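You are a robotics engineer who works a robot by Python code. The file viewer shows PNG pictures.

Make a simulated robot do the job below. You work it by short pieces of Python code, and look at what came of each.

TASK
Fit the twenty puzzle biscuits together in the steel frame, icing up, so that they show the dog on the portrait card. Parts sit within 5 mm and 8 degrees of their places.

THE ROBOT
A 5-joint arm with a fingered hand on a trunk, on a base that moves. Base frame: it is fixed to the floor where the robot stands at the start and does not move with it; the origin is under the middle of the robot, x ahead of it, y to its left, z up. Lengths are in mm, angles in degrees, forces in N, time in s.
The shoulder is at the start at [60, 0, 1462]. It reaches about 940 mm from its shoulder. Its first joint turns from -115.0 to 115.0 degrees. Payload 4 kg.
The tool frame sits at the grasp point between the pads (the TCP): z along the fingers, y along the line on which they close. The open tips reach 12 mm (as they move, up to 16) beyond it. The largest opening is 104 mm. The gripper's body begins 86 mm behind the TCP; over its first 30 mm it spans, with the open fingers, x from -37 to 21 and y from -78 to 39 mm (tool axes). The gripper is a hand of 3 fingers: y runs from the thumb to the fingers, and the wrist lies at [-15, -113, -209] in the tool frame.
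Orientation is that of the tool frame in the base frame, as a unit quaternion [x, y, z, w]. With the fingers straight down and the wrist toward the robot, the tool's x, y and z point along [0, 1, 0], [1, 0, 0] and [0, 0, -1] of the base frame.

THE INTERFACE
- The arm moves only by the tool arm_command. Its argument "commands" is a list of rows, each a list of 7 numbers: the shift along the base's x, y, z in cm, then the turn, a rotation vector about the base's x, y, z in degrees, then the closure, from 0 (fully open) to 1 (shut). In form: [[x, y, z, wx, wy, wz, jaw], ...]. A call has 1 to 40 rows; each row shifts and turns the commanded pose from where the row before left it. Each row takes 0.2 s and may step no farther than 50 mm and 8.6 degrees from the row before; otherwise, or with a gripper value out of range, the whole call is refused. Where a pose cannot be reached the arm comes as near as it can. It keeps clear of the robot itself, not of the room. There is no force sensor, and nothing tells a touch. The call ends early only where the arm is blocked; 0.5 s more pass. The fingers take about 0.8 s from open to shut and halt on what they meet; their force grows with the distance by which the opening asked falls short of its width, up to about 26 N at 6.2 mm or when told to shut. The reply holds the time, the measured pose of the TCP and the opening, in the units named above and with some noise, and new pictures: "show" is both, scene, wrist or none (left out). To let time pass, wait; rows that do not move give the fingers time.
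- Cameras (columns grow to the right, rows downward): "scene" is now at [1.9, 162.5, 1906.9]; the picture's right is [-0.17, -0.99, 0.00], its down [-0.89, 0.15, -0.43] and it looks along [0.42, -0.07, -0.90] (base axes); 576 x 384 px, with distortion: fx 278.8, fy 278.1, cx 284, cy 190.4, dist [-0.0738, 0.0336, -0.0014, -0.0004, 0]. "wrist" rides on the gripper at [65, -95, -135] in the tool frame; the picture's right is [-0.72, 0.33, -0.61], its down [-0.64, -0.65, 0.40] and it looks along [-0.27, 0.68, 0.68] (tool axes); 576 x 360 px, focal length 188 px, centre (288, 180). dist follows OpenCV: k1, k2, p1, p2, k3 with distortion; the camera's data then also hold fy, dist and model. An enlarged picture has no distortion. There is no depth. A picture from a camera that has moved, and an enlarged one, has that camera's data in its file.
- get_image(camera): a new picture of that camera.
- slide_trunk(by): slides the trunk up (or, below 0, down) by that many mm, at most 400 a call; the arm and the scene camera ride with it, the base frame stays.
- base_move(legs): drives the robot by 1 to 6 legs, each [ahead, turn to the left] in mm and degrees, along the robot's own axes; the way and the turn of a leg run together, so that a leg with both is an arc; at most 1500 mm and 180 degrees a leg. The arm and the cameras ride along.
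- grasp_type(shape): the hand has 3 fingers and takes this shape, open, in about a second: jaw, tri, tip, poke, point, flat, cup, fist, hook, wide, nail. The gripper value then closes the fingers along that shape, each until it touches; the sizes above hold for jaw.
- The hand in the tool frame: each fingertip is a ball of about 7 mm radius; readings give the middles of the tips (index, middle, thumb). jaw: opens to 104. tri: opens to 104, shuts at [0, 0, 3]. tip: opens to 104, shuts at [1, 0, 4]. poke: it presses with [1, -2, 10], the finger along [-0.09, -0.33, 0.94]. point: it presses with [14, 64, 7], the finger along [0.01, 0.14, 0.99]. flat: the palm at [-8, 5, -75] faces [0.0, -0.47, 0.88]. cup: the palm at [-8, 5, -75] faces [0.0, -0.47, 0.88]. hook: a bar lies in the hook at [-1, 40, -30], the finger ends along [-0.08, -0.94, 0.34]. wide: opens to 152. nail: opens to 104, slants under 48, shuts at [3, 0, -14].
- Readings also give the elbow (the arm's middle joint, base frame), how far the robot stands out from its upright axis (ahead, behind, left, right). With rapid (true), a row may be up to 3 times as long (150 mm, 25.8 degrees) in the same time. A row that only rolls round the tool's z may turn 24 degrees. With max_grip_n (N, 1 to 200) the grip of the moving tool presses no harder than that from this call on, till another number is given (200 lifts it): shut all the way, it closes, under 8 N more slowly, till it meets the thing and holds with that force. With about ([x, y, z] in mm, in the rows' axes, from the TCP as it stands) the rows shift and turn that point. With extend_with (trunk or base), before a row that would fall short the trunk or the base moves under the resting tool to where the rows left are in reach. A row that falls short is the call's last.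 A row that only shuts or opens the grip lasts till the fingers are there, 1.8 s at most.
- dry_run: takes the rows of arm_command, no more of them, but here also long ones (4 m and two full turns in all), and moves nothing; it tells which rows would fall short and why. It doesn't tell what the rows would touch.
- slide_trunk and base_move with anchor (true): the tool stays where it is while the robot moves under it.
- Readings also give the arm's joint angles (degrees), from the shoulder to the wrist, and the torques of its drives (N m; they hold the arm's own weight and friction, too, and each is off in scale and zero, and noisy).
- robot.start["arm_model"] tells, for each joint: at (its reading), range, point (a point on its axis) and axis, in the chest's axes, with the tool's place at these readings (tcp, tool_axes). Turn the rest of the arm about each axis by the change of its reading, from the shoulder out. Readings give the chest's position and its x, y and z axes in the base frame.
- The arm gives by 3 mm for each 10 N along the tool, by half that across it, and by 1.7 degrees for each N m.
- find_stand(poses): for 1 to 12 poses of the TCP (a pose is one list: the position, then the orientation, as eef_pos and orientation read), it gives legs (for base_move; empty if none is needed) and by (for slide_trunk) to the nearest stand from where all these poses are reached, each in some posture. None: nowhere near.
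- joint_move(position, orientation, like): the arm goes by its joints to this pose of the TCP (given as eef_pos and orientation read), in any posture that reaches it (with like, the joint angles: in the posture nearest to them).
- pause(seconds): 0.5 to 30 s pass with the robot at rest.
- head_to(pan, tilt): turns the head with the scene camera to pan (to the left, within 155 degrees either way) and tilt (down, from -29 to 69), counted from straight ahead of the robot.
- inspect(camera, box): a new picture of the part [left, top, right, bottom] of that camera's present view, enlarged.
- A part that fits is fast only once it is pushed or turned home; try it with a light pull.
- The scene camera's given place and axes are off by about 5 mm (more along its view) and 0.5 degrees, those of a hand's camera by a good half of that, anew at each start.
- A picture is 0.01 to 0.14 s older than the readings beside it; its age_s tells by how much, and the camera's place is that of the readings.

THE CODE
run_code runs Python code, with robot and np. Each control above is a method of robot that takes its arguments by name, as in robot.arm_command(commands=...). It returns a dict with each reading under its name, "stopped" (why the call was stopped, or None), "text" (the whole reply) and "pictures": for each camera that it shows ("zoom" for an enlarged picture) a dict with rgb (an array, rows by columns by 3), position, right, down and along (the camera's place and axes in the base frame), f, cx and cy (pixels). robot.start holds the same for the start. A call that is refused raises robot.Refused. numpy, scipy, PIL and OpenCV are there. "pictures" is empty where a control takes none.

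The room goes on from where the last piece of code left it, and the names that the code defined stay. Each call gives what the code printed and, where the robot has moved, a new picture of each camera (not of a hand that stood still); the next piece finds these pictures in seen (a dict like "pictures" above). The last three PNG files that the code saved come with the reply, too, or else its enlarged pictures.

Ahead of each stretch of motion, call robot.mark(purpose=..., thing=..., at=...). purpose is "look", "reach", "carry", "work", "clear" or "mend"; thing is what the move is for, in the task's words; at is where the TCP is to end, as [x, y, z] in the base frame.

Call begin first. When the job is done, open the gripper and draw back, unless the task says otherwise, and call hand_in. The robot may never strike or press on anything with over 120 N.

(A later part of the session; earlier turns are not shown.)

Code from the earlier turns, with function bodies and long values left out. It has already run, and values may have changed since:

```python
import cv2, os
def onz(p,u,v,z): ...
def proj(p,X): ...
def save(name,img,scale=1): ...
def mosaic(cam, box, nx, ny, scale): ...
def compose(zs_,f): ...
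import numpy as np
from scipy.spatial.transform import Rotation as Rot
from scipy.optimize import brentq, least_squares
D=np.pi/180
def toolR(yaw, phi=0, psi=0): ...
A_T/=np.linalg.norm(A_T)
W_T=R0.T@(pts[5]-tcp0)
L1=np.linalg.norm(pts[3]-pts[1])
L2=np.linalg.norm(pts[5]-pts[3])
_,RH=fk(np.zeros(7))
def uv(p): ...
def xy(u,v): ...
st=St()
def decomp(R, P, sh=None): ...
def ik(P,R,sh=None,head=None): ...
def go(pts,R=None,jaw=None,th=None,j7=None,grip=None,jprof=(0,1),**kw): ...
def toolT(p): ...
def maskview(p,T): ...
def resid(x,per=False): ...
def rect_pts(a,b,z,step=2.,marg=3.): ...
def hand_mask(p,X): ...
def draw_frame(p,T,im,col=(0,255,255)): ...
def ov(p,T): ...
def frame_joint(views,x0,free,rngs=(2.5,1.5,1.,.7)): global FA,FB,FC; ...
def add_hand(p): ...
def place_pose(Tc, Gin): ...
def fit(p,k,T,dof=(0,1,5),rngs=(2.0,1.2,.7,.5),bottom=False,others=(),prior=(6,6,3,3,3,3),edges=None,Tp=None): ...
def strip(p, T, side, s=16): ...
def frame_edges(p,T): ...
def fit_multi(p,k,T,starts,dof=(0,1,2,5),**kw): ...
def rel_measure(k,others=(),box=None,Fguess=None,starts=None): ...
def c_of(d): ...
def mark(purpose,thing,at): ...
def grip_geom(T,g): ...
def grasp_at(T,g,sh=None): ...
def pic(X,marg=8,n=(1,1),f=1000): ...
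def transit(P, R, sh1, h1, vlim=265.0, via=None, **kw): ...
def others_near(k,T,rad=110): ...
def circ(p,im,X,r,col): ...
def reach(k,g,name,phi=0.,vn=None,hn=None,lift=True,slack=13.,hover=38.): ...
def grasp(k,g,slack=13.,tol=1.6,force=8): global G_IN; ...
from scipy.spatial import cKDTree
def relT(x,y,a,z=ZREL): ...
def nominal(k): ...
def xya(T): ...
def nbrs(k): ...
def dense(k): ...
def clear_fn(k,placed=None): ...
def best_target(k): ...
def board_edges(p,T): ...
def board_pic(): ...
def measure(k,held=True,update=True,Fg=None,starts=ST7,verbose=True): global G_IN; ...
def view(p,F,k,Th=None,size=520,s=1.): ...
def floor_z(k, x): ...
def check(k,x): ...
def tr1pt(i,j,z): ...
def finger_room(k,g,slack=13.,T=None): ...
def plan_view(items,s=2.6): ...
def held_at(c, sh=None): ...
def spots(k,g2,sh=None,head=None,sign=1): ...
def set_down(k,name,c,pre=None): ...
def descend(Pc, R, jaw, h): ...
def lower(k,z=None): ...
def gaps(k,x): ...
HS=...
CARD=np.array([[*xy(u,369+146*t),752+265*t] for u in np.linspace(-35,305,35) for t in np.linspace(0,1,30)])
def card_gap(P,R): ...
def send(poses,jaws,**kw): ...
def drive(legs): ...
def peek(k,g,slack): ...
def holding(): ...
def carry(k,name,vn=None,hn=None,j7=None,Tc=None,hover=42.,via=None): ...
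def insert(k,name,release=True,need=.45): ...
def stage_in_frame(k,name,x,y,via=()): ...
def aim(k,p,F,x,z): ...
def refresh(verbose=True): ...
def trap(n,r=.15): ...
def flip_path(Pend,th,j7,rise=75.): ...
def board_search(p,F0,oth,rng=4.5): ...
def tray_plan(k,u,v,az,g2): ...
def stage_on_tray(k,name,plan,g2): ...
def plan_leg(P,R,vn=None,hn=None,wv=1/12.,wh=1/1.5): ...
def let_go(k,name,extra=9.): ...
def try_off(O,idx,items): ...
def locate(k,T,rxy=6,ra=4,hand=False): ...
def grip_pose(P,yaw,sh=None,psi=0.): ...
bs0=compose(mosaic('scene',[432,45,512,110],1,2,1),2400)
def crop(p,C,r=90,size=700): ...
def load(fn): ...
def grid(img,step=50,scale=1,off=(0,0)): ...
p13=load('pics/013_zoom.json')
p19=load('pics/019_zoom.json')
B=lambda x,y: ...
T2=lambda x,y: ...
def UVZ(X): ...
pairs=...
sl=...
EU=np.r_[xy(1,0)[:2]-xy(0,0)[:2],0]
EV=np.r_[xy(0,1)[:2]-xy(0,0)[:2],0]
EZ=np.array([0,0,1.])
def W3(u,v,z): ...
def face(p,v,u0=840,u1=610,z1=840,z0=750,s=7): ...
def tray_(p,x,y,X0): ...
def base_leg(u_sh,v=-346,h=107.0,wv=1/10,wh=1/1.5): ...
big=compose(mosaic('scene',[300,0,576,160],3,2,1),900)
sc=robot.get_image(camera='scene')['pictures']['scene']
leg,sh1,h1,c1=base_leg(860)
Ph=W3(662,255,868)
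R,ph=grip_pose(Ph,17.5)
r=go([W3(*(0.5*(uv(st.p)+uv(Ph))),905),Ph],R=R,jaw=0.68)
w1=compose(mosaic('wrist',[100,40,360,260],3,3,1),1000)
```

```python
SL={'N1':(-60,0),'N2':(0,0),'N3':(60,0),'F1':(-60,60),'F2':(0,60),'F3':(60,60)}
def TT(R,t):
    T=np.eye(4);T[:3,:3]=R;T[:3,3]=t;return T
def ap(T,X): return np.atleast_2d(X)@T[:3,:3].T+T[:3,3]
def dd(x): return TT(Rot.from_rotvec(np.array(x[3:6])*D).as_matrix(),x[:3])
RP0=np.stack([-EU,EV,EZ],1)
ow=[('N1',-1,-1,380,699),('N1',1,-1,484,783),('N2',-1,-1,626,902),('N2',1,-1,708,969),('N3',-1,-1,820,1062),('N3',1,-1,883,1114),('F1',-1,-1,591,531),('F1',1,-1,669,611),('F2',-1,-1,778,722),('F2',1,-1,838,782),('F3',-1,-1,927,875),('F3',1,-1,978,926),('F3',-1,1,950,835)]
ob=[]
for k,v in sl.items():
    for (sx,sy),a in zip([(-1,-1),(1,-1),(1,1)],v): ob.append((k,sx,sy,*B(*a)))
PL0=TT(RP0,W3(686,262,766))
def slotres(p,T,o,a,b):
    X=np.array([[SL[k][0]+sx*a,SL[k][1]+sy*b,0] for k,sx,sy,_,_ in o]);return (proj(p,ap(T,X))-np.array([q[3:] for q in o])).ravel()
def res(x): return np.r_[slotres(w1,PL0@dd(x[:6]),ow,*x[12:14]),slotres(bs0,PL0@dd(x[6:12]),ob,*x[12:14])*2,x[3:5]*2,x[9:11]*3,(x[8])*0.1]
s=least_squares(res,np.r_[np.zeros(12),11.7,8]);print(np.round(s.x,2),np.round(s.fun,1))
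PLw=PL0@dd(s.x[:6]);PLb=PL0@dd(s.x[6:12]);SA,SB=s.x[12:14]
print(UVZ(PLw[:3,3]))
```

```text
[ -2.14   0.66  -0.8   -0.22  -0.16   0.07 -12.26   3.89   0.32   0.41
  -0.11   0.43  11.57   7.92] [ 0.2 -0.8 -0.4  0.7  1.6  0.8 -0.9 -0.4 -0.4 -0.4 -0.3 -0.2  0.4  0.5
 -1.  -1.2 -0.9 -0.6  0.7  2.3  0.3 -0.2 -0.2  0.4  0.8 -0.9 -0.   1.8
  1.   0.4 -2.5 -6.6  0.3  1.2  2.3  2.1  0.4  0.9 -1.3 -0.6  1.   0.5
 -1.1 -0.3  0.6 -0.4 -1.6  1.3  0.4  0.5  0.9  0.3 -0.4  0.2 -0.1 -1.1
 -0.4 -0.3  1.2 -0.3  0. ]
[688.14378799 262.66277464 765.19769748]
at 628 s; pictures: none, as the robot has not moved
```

```python
COL={'N1':'p','N2':'g','N3':'p','F1':'g','F2':'p','F3':'g'}
def icemask(p,c):
    im=cv2.GaussianBlur(p['rgb'].astype(np.float32),(0,0),0.7)+2
    R_,G_,B_=im[...,0],im[...,1],im[...,2]
    if c=='g': return (G_/R_>1.12)&(G_/B_>1.35)
    return (B_/G_>0.98)&(R_/G_>1.42)
def contour_near(p,c,T,tol=None):
    m=icemask(p,c).astype(np.uint8);m=cv2.morphologyEx(m,cv2.MORPH_OPEN,np.ones((3,3)))
    n,lab,stt,cen=cv2.connectedComponentsWithStats(m)
    q=proj(p,ap(T,[[0,-SH['t']/2-SH['ti'],s] for s in np.linspace(16,54,12)]))
    best=None
    for i in range(1,n):
        if stt[i,4]<60: continue
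        ys,xs=np.nonzero(lab==i);d=np.mean(cKDTree(np.c_[xs,ys]).query(q)[0])
        if best is None or d<best[0]: best=(d,i)
    cs,_=cv2.findContours(cv2.resize((lab==best[1]).astype(np.uint8),None,fx=3,fy=3,interpolation=cv2.INTER_NEAREST),cv2.RETR_EXTERNAL,cv2.CHAIN_APPROX_NONE)
    c_=max(cs,key=len)[:,0].astype(float);c_=(c_+.5)/3-.5
    return c_[::max(1,len(c_)//150)]
SH=dict(hw=7.,s0=13.5,ri=6.3,a=6.3,sk=52.3,t=11.5,ti=0.8)
def sdf_ice(x,z,S=None):
    S=S or SH
    dx=np.abs(x)-S['hw'];dz=np.maximum(S['s0']-z,z-S['sk'])
    box=np.hypot(np.maximum(dx,0),np.maximum(dz,0))+np.minimum(np.maximum(dx,dz),0)
    return np.minimum(box,np.hypot(np.abs(x)-S['a'],z-S['sk'])-S['ri'])
def ice_res(p,c_,T,S=None):
    S=S or SH;Ti=np.linalg.inv(T);o=ap(Ti,p['position'])[0]
    d=(p['along'][None]+np.outer((c_[:,0]-p['cx'])/p['f'],p['right'])+np.outer((c_[:,1]-p['cy'])/p['f'],p['down']))@Ti[:3,:3].T
    def hit(d):
        k=(-S['t']/2-S['ti']*0.6-o[1])/d[:,1];X=o+d*k[:,None];return sdf_ice(X[:,0],X[:,2],S)
    s0=hit(d);e=0.5/p['f']
    gx=(hit(d+e*(Ti[:3,:3]@p['right']))-s0)*2;gy=(hit(d+e*(Ti[:3,:3]@p['down']))-s0)*2
    return s0/np.maximum(np.hypot(gx,gy),0.02)   # pixels
def boneT(k,dx,dy,dz,alpha,yaw=0):  # alpha: rotation about +Y(v); negative = head toward +u
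    return TT(Rot.from_euler('yz',[alpha,yaw],degrees=True).as_matrix(),[SL[k][0]+dx,SL[k][1]+dy,dz])
BP={'N1':boneT('N1',1,3,9,-90),'N2':boneT('N2',12,0,7,-82),'N3':boneT('N3',11,0,7,-80,-12),'F1':boneT('F1',-10,0,6,80),'F2':boneT('F2',0,0,-10,0),'F3':boneT('F3',0,0,-10,0)}
views=[(w1,PLw),(bs0,PLb)]
CT={(k,i):contour_near(p,COL[k],PL@BP[k]) for k in BP for i,(p,PL) in enumerate(views)}
ks=list(BP);pn=['hw','ri','a','sk']
for it in range(2):
    def res(x):
        S=dict(SH);S.update(zip(pn,x[36:]));o=[]
        for j,k in enumerate(ks):
            for i,(p,PL) in enumerate(views): o.append(ice_res(p,CT[k,i],PL@BP[k]@dd(x[6*j:6*j+6]),S))
        return np.concatenate(o)
    s=least_squares(res,np.r_[np.zeros(36),[SH[n] for n in pn]],loss='soft_l1' if it==0 else 'cauchy',f_scale=1.5)
    for j,k in enumerate(ks): BP[k]=BP[k]@dd(s.x[6*j:6*j+6])
    SH.update(zip(pn,s.x[36:]))
print(SH,np.median(np.abs(s.fun)))
def desc(k,T):
    Z=T[:3,2];Y=T[:3,1]
    print(k,'foot',np.round(T[:3,3]-np.r_[SL[k],0],1),'head',np.round(ap(T,[0,0,52])[0]-np.r_[SL[k],0],1),'incl %.1f'%(np.degrees(np.arctan2(Z@np.cross(Y,[0,0,1]),Z[2]))),'normal yaw %.1f tilt %.1f'%(np.degrees(np.arctan2(-Y[0],Y[1])),np.degrees(np.arcsin(Y[2]))))
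for k in ks: desc(k,BP[k])
def outl(S,grow,s0):
    hw,r=S['hw']+grow,S['ri']+grow
    a0=-np.arccos((hw-S['a'])/r);a1=np.arccos(-S['a']/r) if r>S['a'] else np.pi
    k=[(S['a']+r*np.cos(t),S['sk']+r*np.sin(t)) for t in np.linspace(a0,a1,14)]
    h=[(hw,s0)]+k;return np.array(h+[(-x,z) for x,z in h[::-1]])
def drawb(img,p,T,col=(0,255,255)):
    for gr,s0,y in ((0,SH['s0'],-SH['t']/2-SH['ti']*.6),(1.6,0,-SH['t']/2+.5),(1.6,0,SH['t']/2-.5)):
        o=outl(SH,gr,s0);q=proj(p,ap(T,np.c_[o[:,0],np.full(len(o),y),o[:,1]]))
        cv2.polylines(img,[np.round(q*16).astype(np.int32)],True,col if gr else (255,255,0),1,cv2.LINE_AA,4)
def draws(img,p,PL,col=(255,0,0)):
    for k,(x,y) in SL.items():
        q=proj(p,ap(PL,[[x+sx*SA,y+sy*SB,0] for sx,sy in ((-1,-1),(1,-1),(1,1),(-1,1))]));cv2.polylines(img,[np.round(q*16).astype(np.int32)],True,col,1,cv2.LINE_AA,4)
for (p,PL),nm,bx,sc_ in zip(views,'ab',[(100,350,1150,1150),(100,240,580,660)],(1.5,3)):
    im=p['rgb'].copy();draws(im,p,PL)
    for k in ks: drawb(im,p,PL@BP[k])
    save(nm+'.png',im[bx[1]:bx[3],bx[0]:bx[2]],sc_)
```

```text
{'hw': np.float64(6.942639142804199), 's0': 13.5, 'ri': np.float64(6.2002057605515875), 'a': np.float64(6.316319846755172), 'sk': np.float64(52.78275716983933), 't': 11.5, 'ti': 0.8} 0.269159900983659
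N1 foot [-2.4  2.   9.2] head [-54.4   2.9   9.3] incl -89.9 normal yaw -0.9 tilt -0.3
N2 foot [10.3 -0.   4.9] head [-40.7   0.3  14.9] incl -79.0 normal yaw -0.3 tilt -0.5
N3 foot [9.8 0.4 4.8] head [-40.2  10.9  14.9] incl -78.7 normal yaw -11.4 tilt -2.4
F1 foot [-10.6   1.1   5.1] head [40.5  1.  14.8] incl 79.3 normal yaw -0.2 tilt -0.2
F2 foot [ -0.1   1.  -10.5] head [ 0.1  0.7 41.5] incl 0.2 normal yaw -0.1 tilt 0.3
F3 foot [ -0.2   0.8 -10.6] head [-0.1  0.7 41.4] incl 0.1 normal yaw 0.2 tilt 0.1
at 628 s; pictures: a.png, b.png
```

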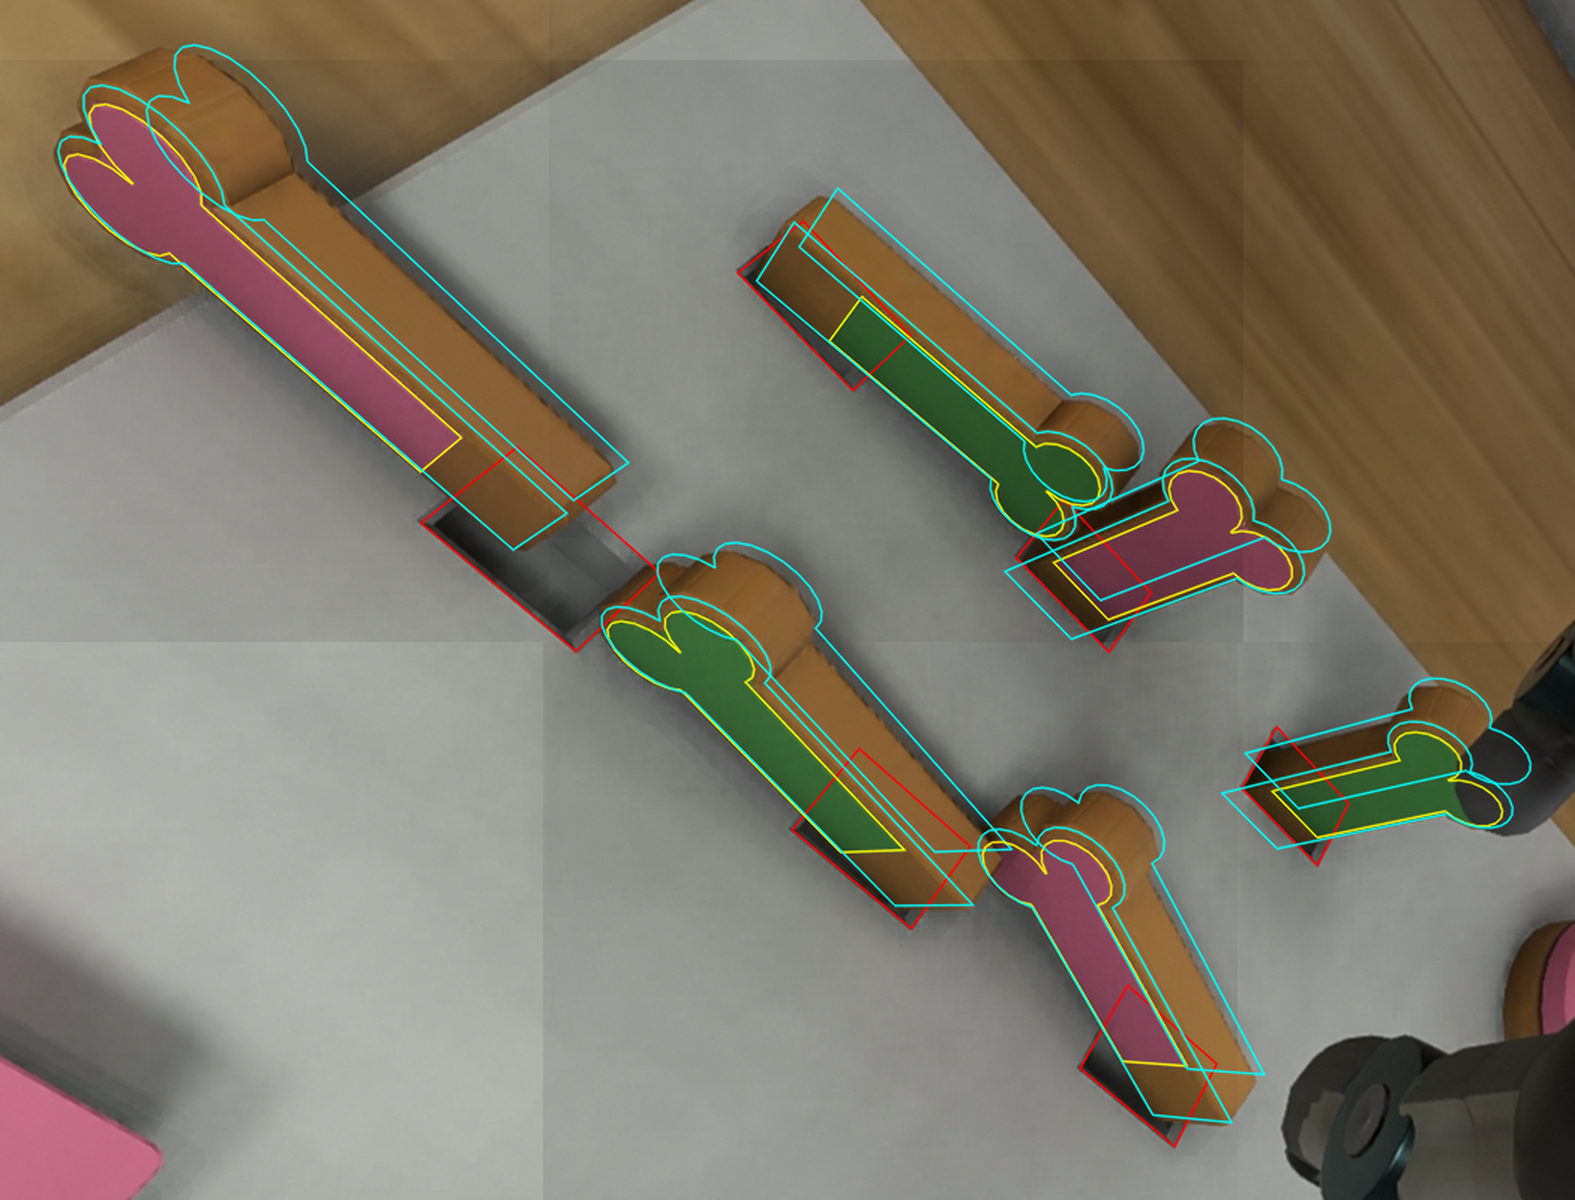

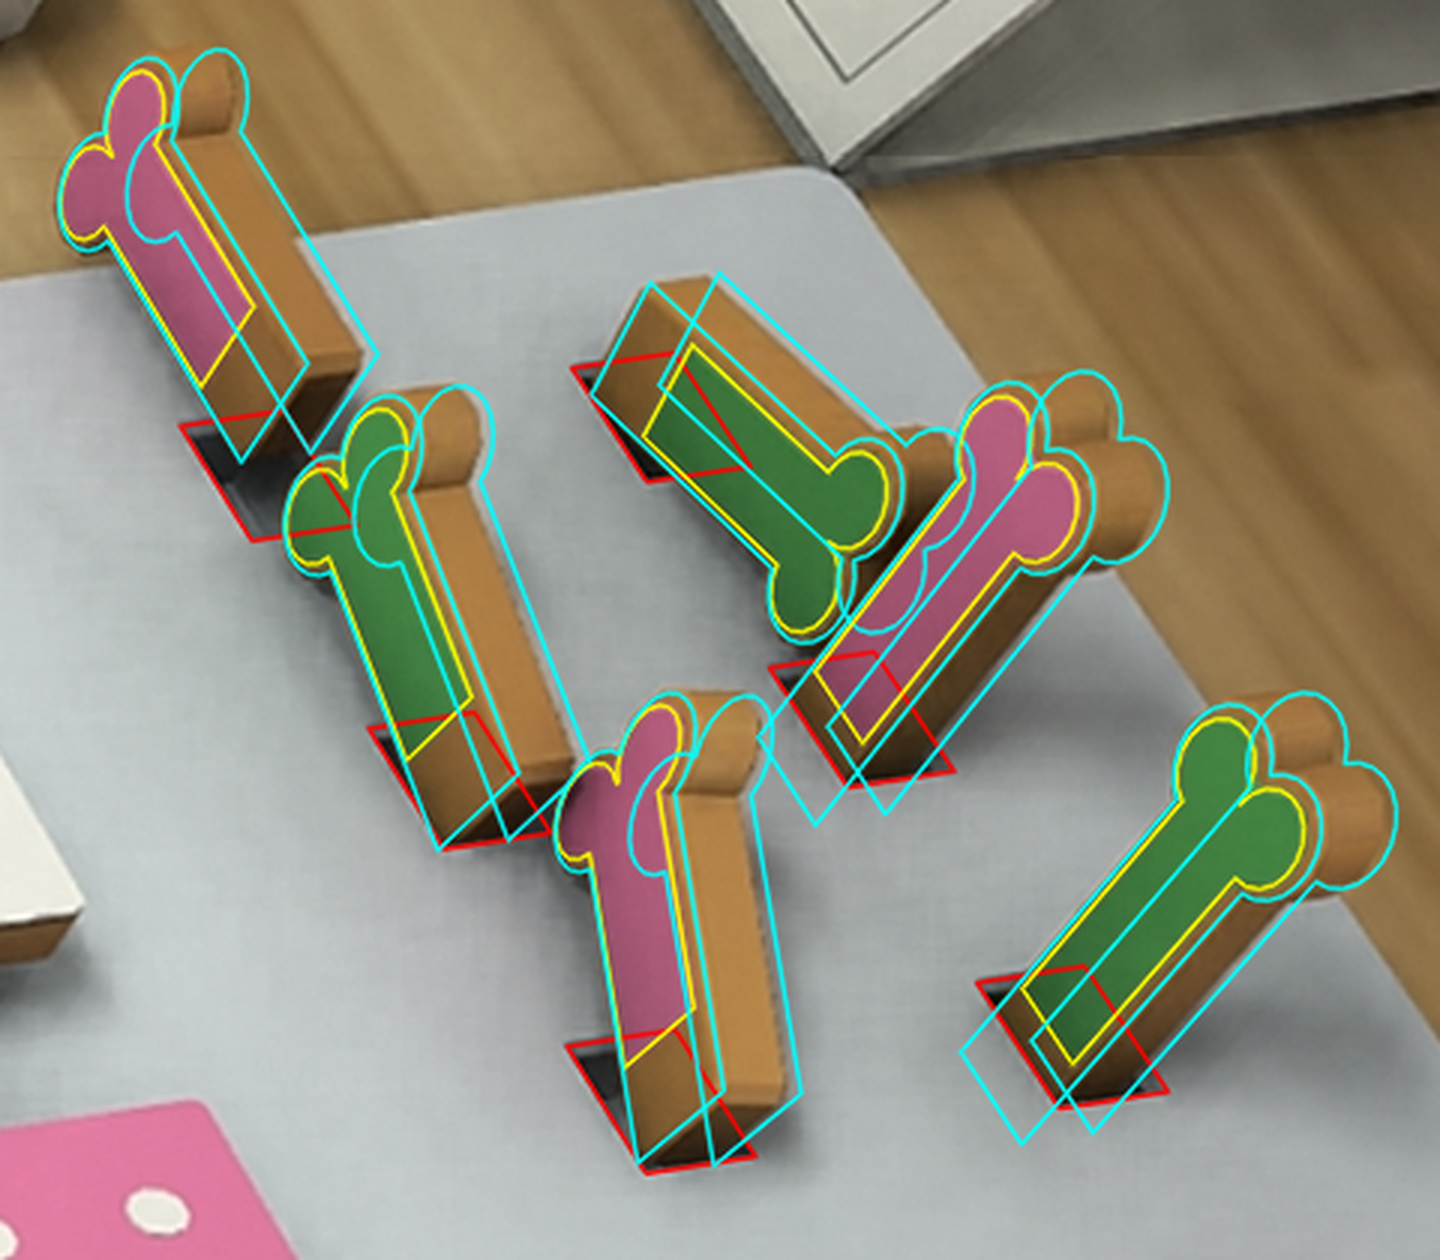

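```python
SH['t']=10.
for k in ks: BP[k]=BP[k]@TT(np.eye(3),[0,-0.75,0])
for k in ks: desc(k,BP[k])
Tt=toolT(w1);print('cam-derived tcp',UVZ(Tt[:3,3]),'reading',UVZ(st.p),'cmd',UVZ(st.cp),Rot.from_matrix(Tt[:3,:3]@st.R.T).as_rotvec()/D)
im=w1['rgb'].copy();im=np.clip(im.astype(float)*1.8,0,255).astype(np.uint8)
for off,col in (((0,0,0),(255,255,0)),((-1,-2.2,3.4),(0,255,255))):
    for t in (st.tips[0],st.tips[2]):
        X=ap(Tt,t+np.array(off));Xc=X[0]-w1['position'];n=Xc/np.linalg.norm(Xc);e1=np.cross(n,[0,0,1]);e1/=np.linalg.norm(e1);e2=np.cross(n,e1)
        q=proj(w1,X+7*np.array([np.cos(a)*e1+np.sin(a)*e2 for a in np.linspace(0,6.283,40)]))
        cv2.polylines(im,[np.round(q*16).astype(np.int32)],True,col,1,cv2.LINE_AA,4)
save('a.png',im[740:1200,900:1360],3)
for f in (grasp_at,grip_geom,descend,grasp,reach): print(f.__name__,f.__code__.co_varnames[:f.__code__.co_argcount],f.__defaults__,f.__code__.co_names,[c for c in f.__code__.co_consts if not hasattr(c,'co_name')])
```

```text
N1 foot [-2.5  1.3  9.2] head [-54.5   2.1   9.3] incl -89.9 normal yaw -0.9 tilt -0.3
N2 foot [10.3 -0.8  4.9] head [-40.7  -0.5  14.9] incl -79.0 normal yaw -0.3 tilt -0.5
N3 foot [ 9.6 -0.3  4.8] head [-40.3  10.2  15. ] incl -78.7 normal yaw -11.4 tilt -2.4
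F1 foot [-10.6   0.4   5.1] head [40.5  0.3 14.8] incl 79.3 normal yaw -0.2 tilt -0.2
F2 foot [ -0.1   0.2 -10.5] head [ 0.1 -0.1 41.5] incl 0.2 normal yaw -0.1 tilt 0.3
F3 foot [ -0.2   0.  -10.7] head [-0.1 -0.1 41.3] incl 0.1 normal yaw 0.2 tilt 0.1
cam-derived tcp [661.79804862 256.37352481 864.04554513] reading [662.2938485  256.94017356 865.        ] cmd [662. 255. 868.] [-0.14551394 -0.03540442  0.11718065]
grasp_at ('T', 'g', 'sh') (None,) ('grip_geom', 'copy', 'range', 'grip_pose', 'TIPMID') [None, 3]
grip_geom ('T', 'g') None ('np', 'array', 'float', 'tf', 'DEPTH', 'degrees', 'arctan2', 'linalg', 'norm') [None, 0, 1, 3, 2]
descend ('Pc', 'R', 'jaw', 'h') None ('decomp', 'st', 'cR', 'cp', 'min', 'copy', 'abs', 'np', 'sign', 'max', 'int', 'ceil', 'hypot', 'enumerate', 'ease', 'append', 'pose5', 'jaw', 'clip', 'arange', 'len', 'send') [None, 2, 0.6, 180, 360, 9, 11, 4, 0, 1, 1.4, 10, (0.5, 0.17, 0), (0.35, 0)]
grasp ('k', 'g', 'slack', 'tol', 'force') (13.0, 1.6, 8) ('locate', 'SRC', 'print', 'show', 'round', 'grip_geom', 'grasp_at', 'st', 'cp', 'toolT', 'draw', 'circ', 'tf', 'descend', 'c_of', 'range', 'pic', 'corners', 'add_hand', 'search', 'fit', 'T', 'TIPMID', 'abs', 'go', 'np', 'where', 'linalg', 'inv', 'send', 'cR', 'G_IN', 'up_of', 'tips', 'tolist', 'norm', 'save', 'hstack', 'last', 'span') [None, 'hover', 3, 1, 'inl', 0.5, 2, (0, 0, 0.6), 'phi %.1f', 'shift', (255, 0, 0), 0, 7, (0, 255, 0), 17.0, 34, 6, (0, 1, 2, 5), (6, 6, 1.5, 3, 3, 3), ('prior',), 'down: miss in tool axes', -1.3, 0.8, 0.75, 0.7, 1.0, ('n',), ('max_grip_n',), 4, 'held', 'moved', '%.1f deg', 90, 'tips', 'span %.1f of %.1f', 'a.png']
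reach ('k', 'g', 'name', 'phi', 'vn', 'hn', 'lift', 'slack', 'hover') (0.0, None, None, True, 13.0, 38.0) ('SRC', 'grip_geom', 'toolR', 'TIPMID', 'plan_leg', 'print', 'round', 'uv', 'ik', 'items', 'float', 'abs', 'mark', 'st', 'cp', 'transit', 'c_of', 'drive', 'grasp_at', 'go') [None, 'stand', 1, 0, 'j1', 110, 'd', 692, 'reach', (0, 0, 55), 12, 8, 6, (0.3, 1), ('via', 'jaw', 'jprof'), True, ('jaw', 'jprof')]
at 628 s; pictures: a.png
```

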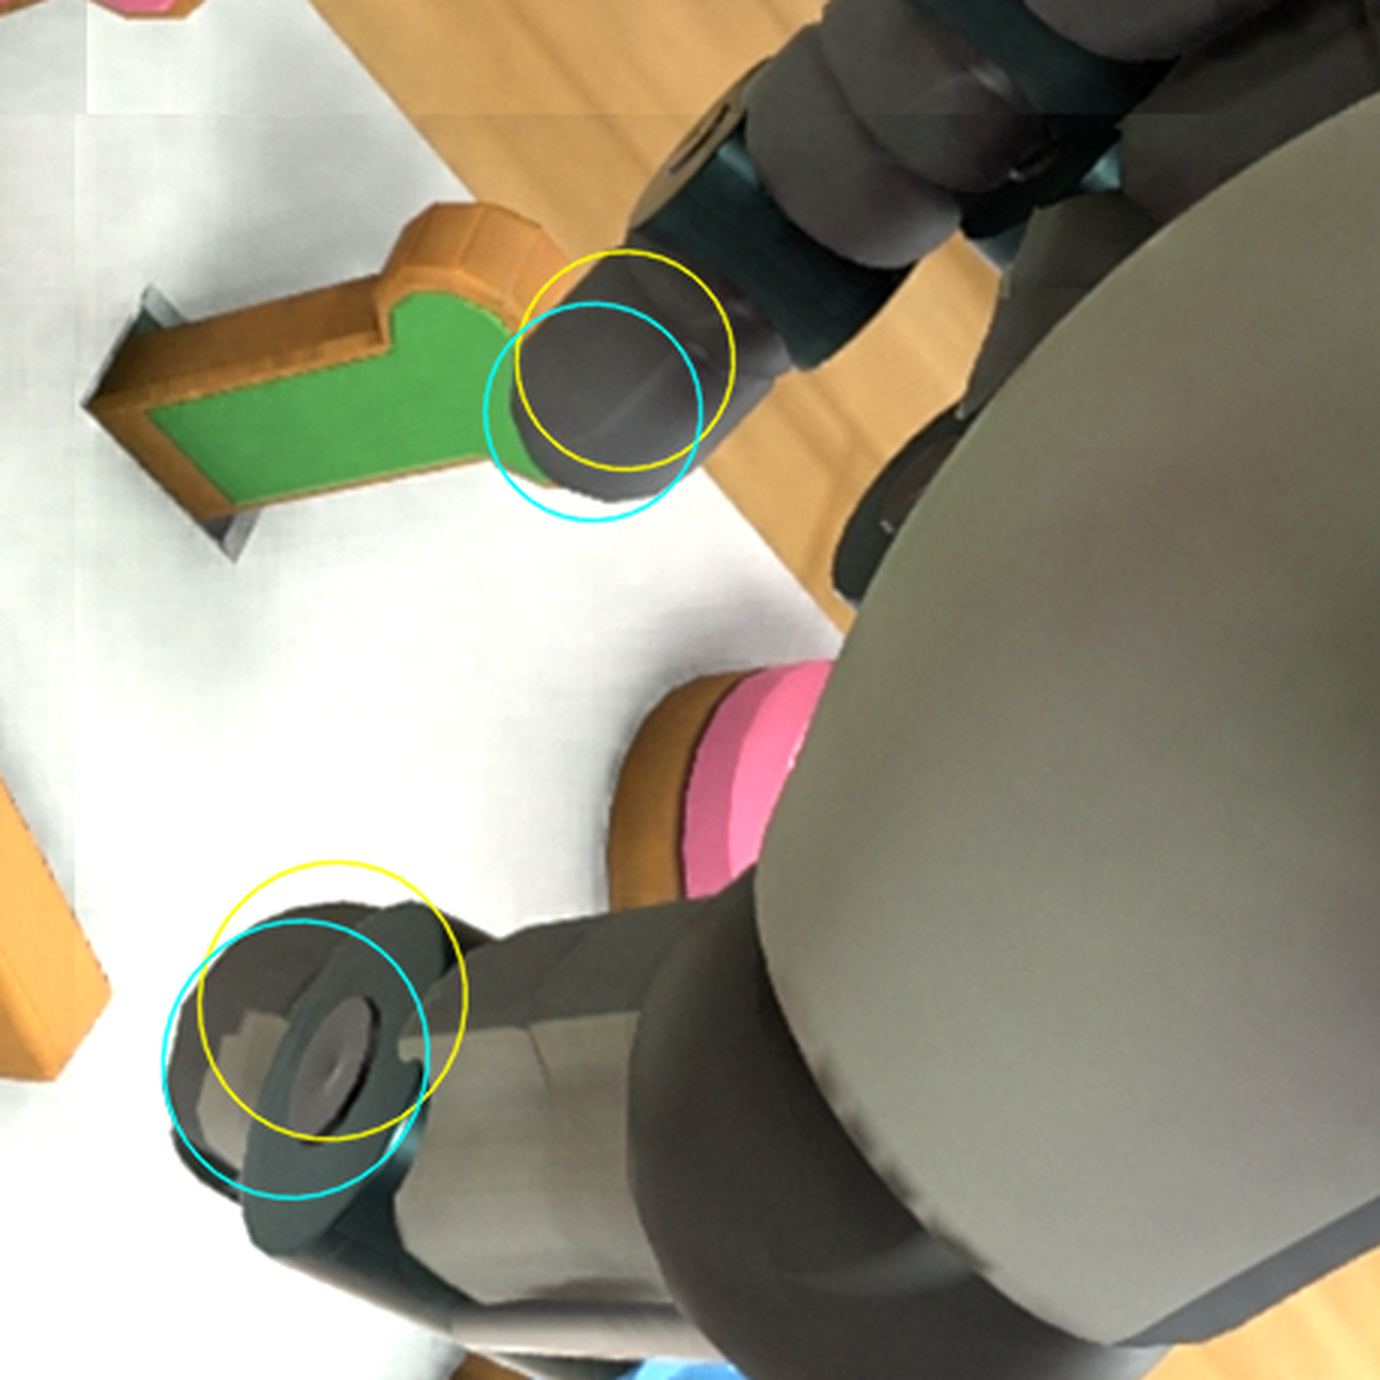

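```python
for nm,(x,y,X0) in dict(idxtip=(1103,873,0),idxDIP=(1136,785,8),idxPIP=(1218,698,9),idxMCP=(1400,640,8),thIP=(1011,1097,10),thMCP=(1200,1100,1),midDIP=(1195,912,-2),thenar=(1370,950,2)).items(): print(nm,np.round(tray_(w1,x,y,X0),1))
PINCH=np.array([0,-1.5,5.8])
def caps(span):
    k=(span-48.8)/2
    it=np.array([0,23.+k,6.5]);tt=np.array([0.5,-25.6-k,4.8])
    idip=np.array([1,29+k*.85,-9]);ipip=np.array([1,36+k*.5,-29]);imcp=np.array([4,30,-70.])
    tip_=np.array([1,-31-k*.8,-13]);tm=np.array([1,-34-k*.45,-43]);tb=np.array([0,-38,-85.])
    return [('idx',it,idip,7.5),('idx',idip,ipip,9.),('idx',ipip,imcp,10.),('th',tt,tip_,8.5),('th',tip_,tm,11.),('th',tm,tm*.5+tb*.5,14.),('th',tm*.45+tb*.55,tb,22.),
      ('mid',np.array([-12,30,-70.]),np.array([-11,25,-32.]),10.),('mid',np.array([-11,25,-32.]),np.array([-10,0,-31.]),8.5),('mid',np.array([-10,0,-31.]),np.array([-8.5,-3.8,-47.4]),7.5),
      ('palm',np.array([-14,25,-76.]),np.array([-18,-45,-112.]),16.),('palm',np.array([8,25,-76.]),np.array([5,-45,-112.]),16.),('body',np.array([-12,-60,-130.]),np.array([-15,-113,-209.]),42.),('cam',np.array([62,-100,-142.]),np.array([30,-100,-160.]),24.)]
def sdf_bone(Xl):
    x,y,z=Xl[:,0],Xl[:,1],Xl[:,2]
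    dx=np.abs(x)-8.55;dz=np.maximum(-z,z-SH['sk'])
    box=np.hypot(np.maximum(dx,0),np.maximum(dz,0))+np.minimum(np.maximum(dx,dz),0)
    d2=np.minimum(box,np.hypot(np.abs(x)-SH['a'],z-SH['sk'])-7.8);dy=np.abs(y+.25)-5.25
    return np.hypot(np.maximum(d2,0),np.maximum(dy,0))+np.minimum(np.maximum(d2,dy),0)
def sdbox(X,lo,hi):
    q=np.maximum(np.array(lo)-X,X-np.array(hi));return np.linalg.norm(np.maximum(q,0),axis=1)+np.minimum(q.max(1),0)
def obst(Xp,skip=()):
    o={k:sdf_bone(ap(np.linalg.inv(BP[k]),Xp)) for k in BP if k not in skip}
    o['plate']=sdbox(Xp,(-104,-232,-16),(200,118,0));o['table']=Xp[:,2]+16
    o['planks']=sdbox(Xp,(-78,-220,0),(175,-70,24));o['caps']=sdbox(Xp,(128,-22,0),(178,100,28))
    o['green']=sdbox(Xp,(-490,-220,-16),(-160,30,6))
    n=np.array([0,-261,130.]);n=n/np.linalg.norm(n)
    o['card']=np.hypot(np.maximum((Xp-np.array([0,128,-16]))@n,0),np.maximum(Xp[:,0]+105,0))
    return o
def clear(Tp,span,skip=()):   # Tp: tool pose in plate frame
    out={}
    for nm,a,b,r in caps(span):
        X=ap(Tp,a+np.outer(np.linspace(0,1,9),b-a))
        for k,d in obst(X,skip).items():
            v=d.min()-r
            if v<out.get(k,(1e9,))[0]: out[k]=(round(float(v),1),nm)
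    return {k:v for k,v in out.items() if v[0]<25}
def pinch_pose(Xw,yaw,sh=None,psi=0.):
    P=Xw.copy()
    for _ in range(4):
        ph=brentq(lambda ph:decomp(toolR(yaw,ph,psi),P,sh)[2],-40,75);R=toolR(yaw,ph,psi);P=Xw-R@PINCH
    return P,R,ph
im=np.clip(w1['rgb'].astype(float)*1.8,0,255).astype(np.uint8)
for nm,a,b,r in caps(48.8)[:10]:
    for X in ap(Tt,[a,b]):
        q=proj(w1,X)[0];cv2.circle(im,(int(q[0]),int(q[1])),int(w1['f']*r/((X-w1['position'])@w1['along'])),(0,255,255),1,cv2.LINE_AA)
save('a.png',im[450:,900:],1.6)
for s_ in (44,46,48):
    P,R,ph=pinch_pose(ap(PLw@BP['N3'],[0,-.25,s_])[0],6.5);Tp=np.linalg.inv(PLw)@TT(R,P)
    print(s_,round(ph,1),ik(P,R)['j1'],clear(Tp,42),clear(Tp,25,('N3',)))
```

```text
idxtip [-0.  21.1  4.7]
idxDIP [ 8.  30.1 -9.9]
idxPIP [  9.   41.6 -28.9]
idxMCP [  8.   24.8 -71.4]
thIP [ 10.  -38.8 -20.1]
thMCP [  1.  -39.1 -47.7]
midDIP [ -2.   -0.4 -28.1]
thenar [  2.  -26.1 -70.7]
44 -7.3 110.0 {'N2': (3.7, 'th'), 'N3': (7.0, 'th'), 'F2': (8.5, 'idx'), 'F3': (10.1, 'idx'), 'plate': (5.3, 'idx'), 'table': (21.3, 'idx')} {'N2': (3.8, 'th'), 'F2': (10.5, 'idx'), 'F3': (13.1, 'idx'), 'plate': (5.3, 'idx'), 'table': (21.3, 'idx')}
46 -7.2 109.9 {'N2': (1.9, 'th'), 'N3': (7.0, 'th'), 'F2': (6.9, 'idx'), 'F3': (11.6, 'idx'), 'plate': (5.7, 'idx'), 'table': (21.7, 'idx')} {'N2': (2.1, 'th'), 'F2': (9.0, 'idx'), 'F3': (14.2, 'mid'), 'plate': (5.7, 'idx'), 'table': (21.7, 'idx')}
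48 -7.0 109.7 {'N2': (0.2, 'th'), 'N3': (7.0, 'th'), 'F2': (5.3, 'idx'), 'F3': (13.1, 'idx'), 'plate': (6.1, 'idx'), 'table': (22.1, 'idx')} {'N2': (0.3, 'th'), 'F2': (7.6, 'idx'), 'F3': (14.8, 'mid'), 'plate': (6.1, 'idx'), 'table': (22.1, 'idx')}
at 628 s; pictures: a.png
```

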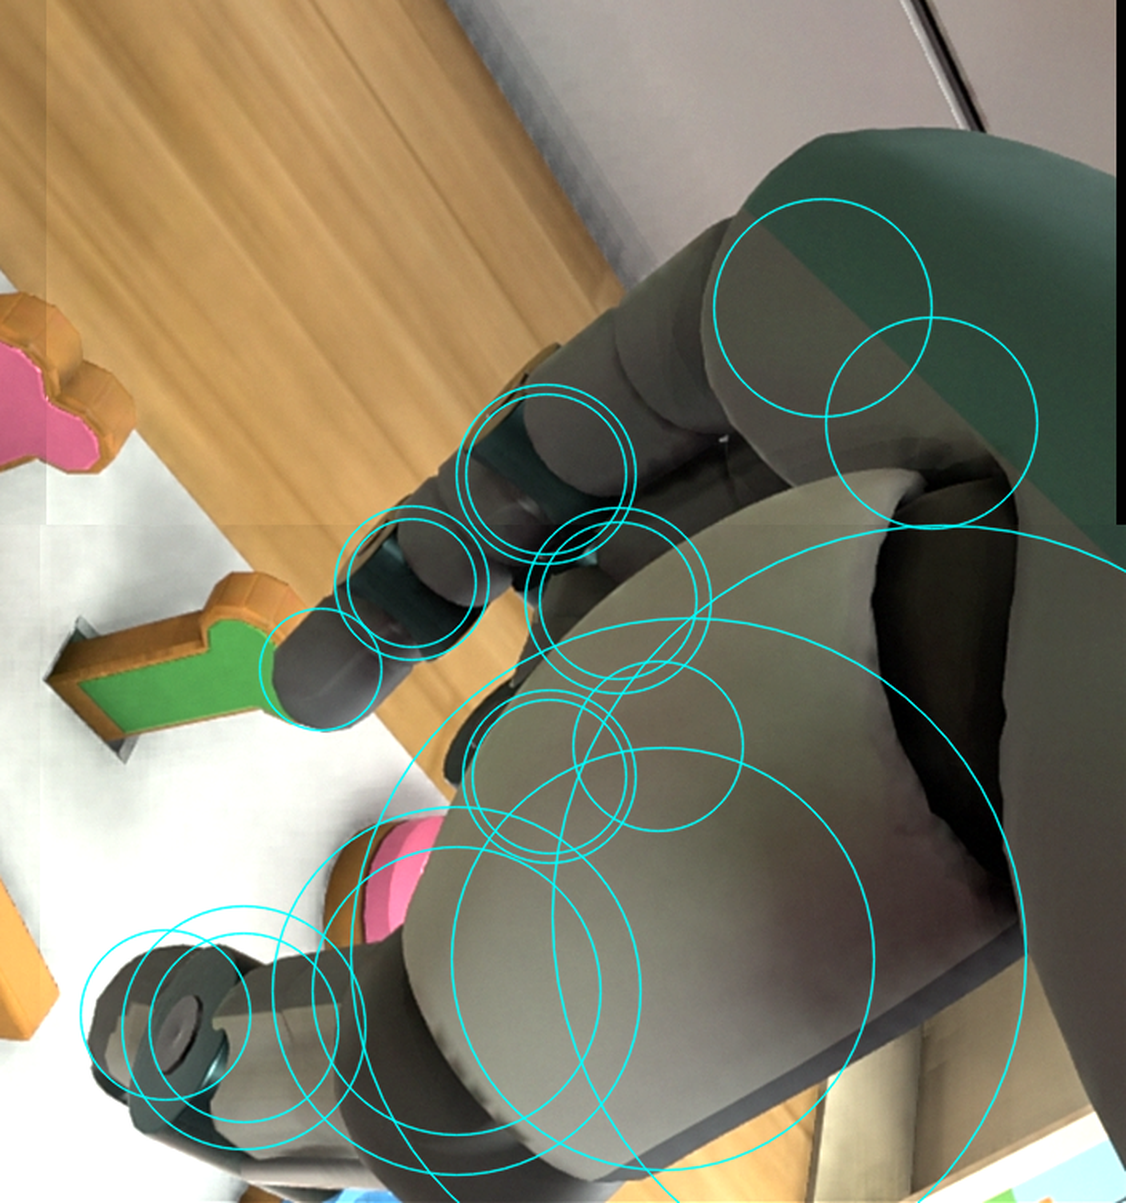

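```python
def ice_pts(p,k,T,maxd=12):
    # icing contour points of bone k near its predicted pose, leaving out those that border on the hand or the picture's edge
    m=icemask(p,COL[k]).astype(np.uint8);m=cv2.morphologyEx(m,cv2.MORPH_OPEN,np.ones((3,3)))
    o=outl(SH,4.,SH['s0']-4);q=proj(p,ap(T,np.c_[o[:,0],np.full(len(o),-5.5),o[:,1]]))
    roi=np.zeros_like(m);cv2.fillPoly(roi,[np.round(q).astype(np.int32)],1);roi=cv2.dilate(roi,np.ones((maxd,maxd)))
    n,lab,stt,cen=cv2.connectedComponentsWithStats(m);keep=[i for i in range(1,n) if stt[i,4]>50 and roi[lab==i].mean()>0.6]
    if not keep: return np.zeros((0,2))
    m=np.isin(lab,keep).astype(np.uint8)
    cs,_=cv2.findContours(cv2.resize(m,None,fx=2,fy=2,interpolation=cv2.INTER_NEAREST),cv2.RETR_EXTERNAL,cv2.CHAIN_APPROX_NONE)
    c_=np.vstack([c[:,0] for c in cs]).astype(float);c_=(c_+.5)/2-.5
    im=cv2.GaussianBlur(p['rgb'].astype(np.float32),(0,0),0.7)+2
    brown=((im[...,0]/im[...,2]>1.7)&(im[...,0]/im[...,1]>1.15)&(im[...,1]/im[...,2]>1.15)).astype(np.uint8)
    nb=cv2.dilate(brown,np.ones((7,7)))
    ii=np.clip(np.round(c_).astype(int),0,[m.shape[1]-1,m.shape[0]-1])
    c_=c_[nb[ii[:,1],ii[:,0]]>0]
    return c_[::max(1,len(c_)//200)]
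def regp(p,keys,PL=None,verbose=True):
    PL=PLw if PL is None else PL
    C={k:ice_pts(p,k,PL@BP[k]) for k in keys};C={k:c for k,c in C.items() if len(c)>25}
    # the camera's small errors: rotation about the camera, so express as a pose change of the plate
    def res(x): return np.r_[np.concatenate([ice_res(p,c,PL@dd(x)@BP[k]) for k,c in C.items()]),x[:3]*0.3,x[3:]*8]
    x=np.zeros(6)
    for ls,fs_ in (('soft_l1',2.),('cauchy',1.)): s=least_squares(res,x,loss=ls,f_scale=fs_);x=s.x
    if verbose: print('plate shift',np.round(x,2),{k:len(c) for k,c in C.items()},'med %.2f'%np.median(np.abs(s.fun)))
    return PL@dd(x)
def wpic(box=(60,20,380,280),f=1000): return compose(mosaic('wrist',list(box),3,3,1),f)
def overlay(p,PL,extra=(),keys=None,name='a.png',gain=1.3):
    im=np.clip(p['rgb'].astype(float)*gain,0,255).astype(np.uint8);draws(im,p,PL)
    for k in (keys if keys is not None else BP): drawb(im,p,PL@BP[k])
    for T in extra: drawb(im,p,T,(255,0,255))
    save(name,im)
def pinch_in(p,PL): return np.linalg.inv(PL)@toolT(p)@TT(np.eye(3),PINCH)
Gs=44.5
P,R,ph=pinch_pose(ap(PLw@BP['N3'],[0,-.25,Gs])[0],6.5)
mark('mend','right-hand near bone biscuit',P)
go([P+[0,0,26]],R=R,jaw=0.745)
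print(st.tips,UVZ(st.p),UVZ(st.cp))
w2=wpic();PL2=regp(w2,list(BP));overlay(w2,PL2)
Tp=pinch_in(w2,PL2);print('pinch in bone',np.round((np.linalg.inv(BP['N3'])@Tp)[:3,3],1),'plate',np.round(Tp[:3,3]-ap(BP['N3'],[0,-.25,Gs])[0],1))
```

```text
Traceback (most recent call last):
  File "code131", line 36, in <module>
    go([P+[0,0,26]],R=R,jaw=0.745)
    ~~^^^^^^^^^^^^^^^^^^^^^^^^^^^^
AttributeError: 'dict' object has no attribute 'query'
at 628 s; pictures: none, as the robot has not moved
```

```python
import types
def gl(f,seen=None):
    seen=set() if seen is None else seen
    def rec(c):
        for n in c.co_names:
            if n in globals() and n not in seen:
                seen.add(n)
                g=globals()[n]
                if isinstance(g,types.FunctionType) and g.__globals__ is globals(): rec(g.__code__)
        for k in c.co_consts:
            if hasattr(k,'co_names'): rec(k)
    rec(f.__code__);return seen
for f in (go,drive,descend,mark,toolT,c_of,uv,xy,toolR,ik): print(f.__name__,sorted(gl(f)))
import dis
dis.dis(card_gap)
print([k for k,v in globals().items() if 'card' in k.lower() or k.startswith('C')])
```

```text
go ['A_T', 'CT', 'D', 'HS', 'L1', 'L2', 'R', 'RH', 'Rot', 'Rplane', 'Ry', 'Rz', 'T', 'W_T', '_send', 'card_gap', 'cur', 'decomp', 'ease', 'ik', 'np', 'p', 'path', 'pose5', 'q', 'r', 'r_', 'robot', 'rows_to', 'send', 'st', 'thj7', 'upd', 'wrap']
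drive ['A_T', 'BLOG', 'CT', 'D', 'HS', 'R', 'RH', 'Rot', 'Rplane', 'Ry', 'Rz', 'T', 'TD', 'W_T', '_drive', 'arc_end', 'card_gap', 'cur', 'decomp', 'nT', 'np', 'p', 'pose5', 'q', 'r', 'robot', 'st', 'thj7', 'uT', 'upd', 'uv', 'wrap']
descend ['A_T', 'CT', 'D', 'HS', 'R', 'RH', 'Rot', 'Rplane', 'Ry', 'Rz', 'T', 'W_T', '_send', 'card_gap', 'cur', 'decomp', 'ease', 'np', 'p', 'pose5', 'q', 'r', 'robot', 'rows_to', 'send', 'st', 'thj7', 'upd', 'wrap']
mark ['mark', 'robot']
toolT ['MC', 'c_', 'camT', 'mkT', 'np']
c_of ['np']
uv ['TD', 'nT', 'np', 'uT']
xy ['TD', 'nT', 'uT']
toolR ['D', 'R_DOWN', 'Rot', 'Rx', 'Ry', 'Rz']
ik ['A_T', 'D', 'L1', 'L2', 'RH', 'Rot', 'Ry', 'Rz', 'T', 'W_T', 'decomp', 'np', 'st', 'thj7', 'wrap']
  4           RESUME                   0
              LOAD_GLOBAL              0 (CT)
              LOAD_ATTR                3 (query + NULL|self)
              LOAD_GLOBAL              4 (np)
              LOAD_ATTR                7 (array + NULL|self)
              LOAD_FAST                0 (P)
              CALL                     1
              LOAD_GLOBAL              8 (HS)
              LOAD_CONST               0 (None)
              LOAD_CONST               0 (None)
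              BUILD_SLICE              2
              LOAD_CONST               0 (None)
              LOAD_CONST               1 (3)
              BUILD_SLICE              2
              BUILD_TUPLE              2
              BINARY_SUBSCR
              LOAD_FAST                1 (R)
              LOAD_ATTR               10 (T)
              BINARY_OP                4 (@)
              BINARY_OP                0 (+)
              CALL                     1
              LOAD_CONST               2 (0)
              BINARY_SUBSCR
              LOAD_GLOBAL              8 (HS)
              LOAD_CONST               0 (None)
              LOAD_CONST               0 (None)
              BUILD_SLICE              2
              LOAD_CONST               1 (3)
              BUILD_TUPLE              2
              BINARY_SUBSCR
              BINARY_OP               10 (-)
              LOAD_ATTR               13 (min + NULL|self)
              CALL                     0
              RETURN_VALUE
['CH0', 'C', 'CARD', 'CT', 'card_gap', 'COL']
at 628 s; pictures: none, as the robot has not moved
```

```python
CT0=CT
print(np.shape(CARD),[np.round(UVZ(x)) for x in (CARD[0],CARD[len(CARD)//2],CARD[-1])])
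CT=cKDTree(CARD);print(card_gap(st.cp,st.cR),HS.shape, RH, A_T, W_T, L1, L2)
print(np.round([UVZ(x) for x in CARD]).min(0),np.round([UVZ(x) for x in CARD]).max(0))
```

```text
(1050, 3) [array([-35., 369., 752.]), array([135., 445., 889.]), array([ 305.,  515., 1017.])]
346.01821633952875 (8, 4) [[ 1.20747272e-04 -7.98593496e-01  6.01870761e-01]
 [ 9.99999988e-01  3.52369083e-05 -1.53865764e-04]
 [ 1.01668133e-04  6.01870772e-01  7.98593491e-01]] [3.88804891e-06 6.01747491e-01 7.98686394e-01] [ -15.09901019 -113.46189769 -209.21526633] 341.3890156405153 356.6092259042102
[-35. 369. 752.] [ 305.  515. 1017.]
at 628 s; pictures: none, as the robot has not moved
```

```python
go([P+[0,0,26]],R=R,jaw=0.745)
print(st.tips,UVZ(st.p),UVZ(st.cp))
w2=wpic();PL2=regp(w2,list(BP));overlay(w2,PL2)
Tp=pinch_in(w2,PL2);print('pinch in bone',np.round((np.linalg.inv(BP['N3'])@Tp)[:3,3],1),'plate',np.round(Tp[:3,3]-ap(BP['N3'],[0,-.25,Gs])[0],1))
```

```text
[[ -0.4  20.1   4.4]
 [ -9.3  -3.8 -47. ]
 [  0.1 -20.    2. ]] [659.05405328 273.53395936 807.2       ] [661.77821109 272.77521188 810.51781477]
plate shift [1.   0.54 0.28 0.04 0.04 0.02] {'N1': 219, 'N2': 228, 'N3': 222, 'F1': 234, 'F2': 213} med 0.35
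pinch in bone [22.3 -0.5 47. ] plate [ 2.   0.3 22.4]
at 629 s; pictures: scene, wrist, a.png
```

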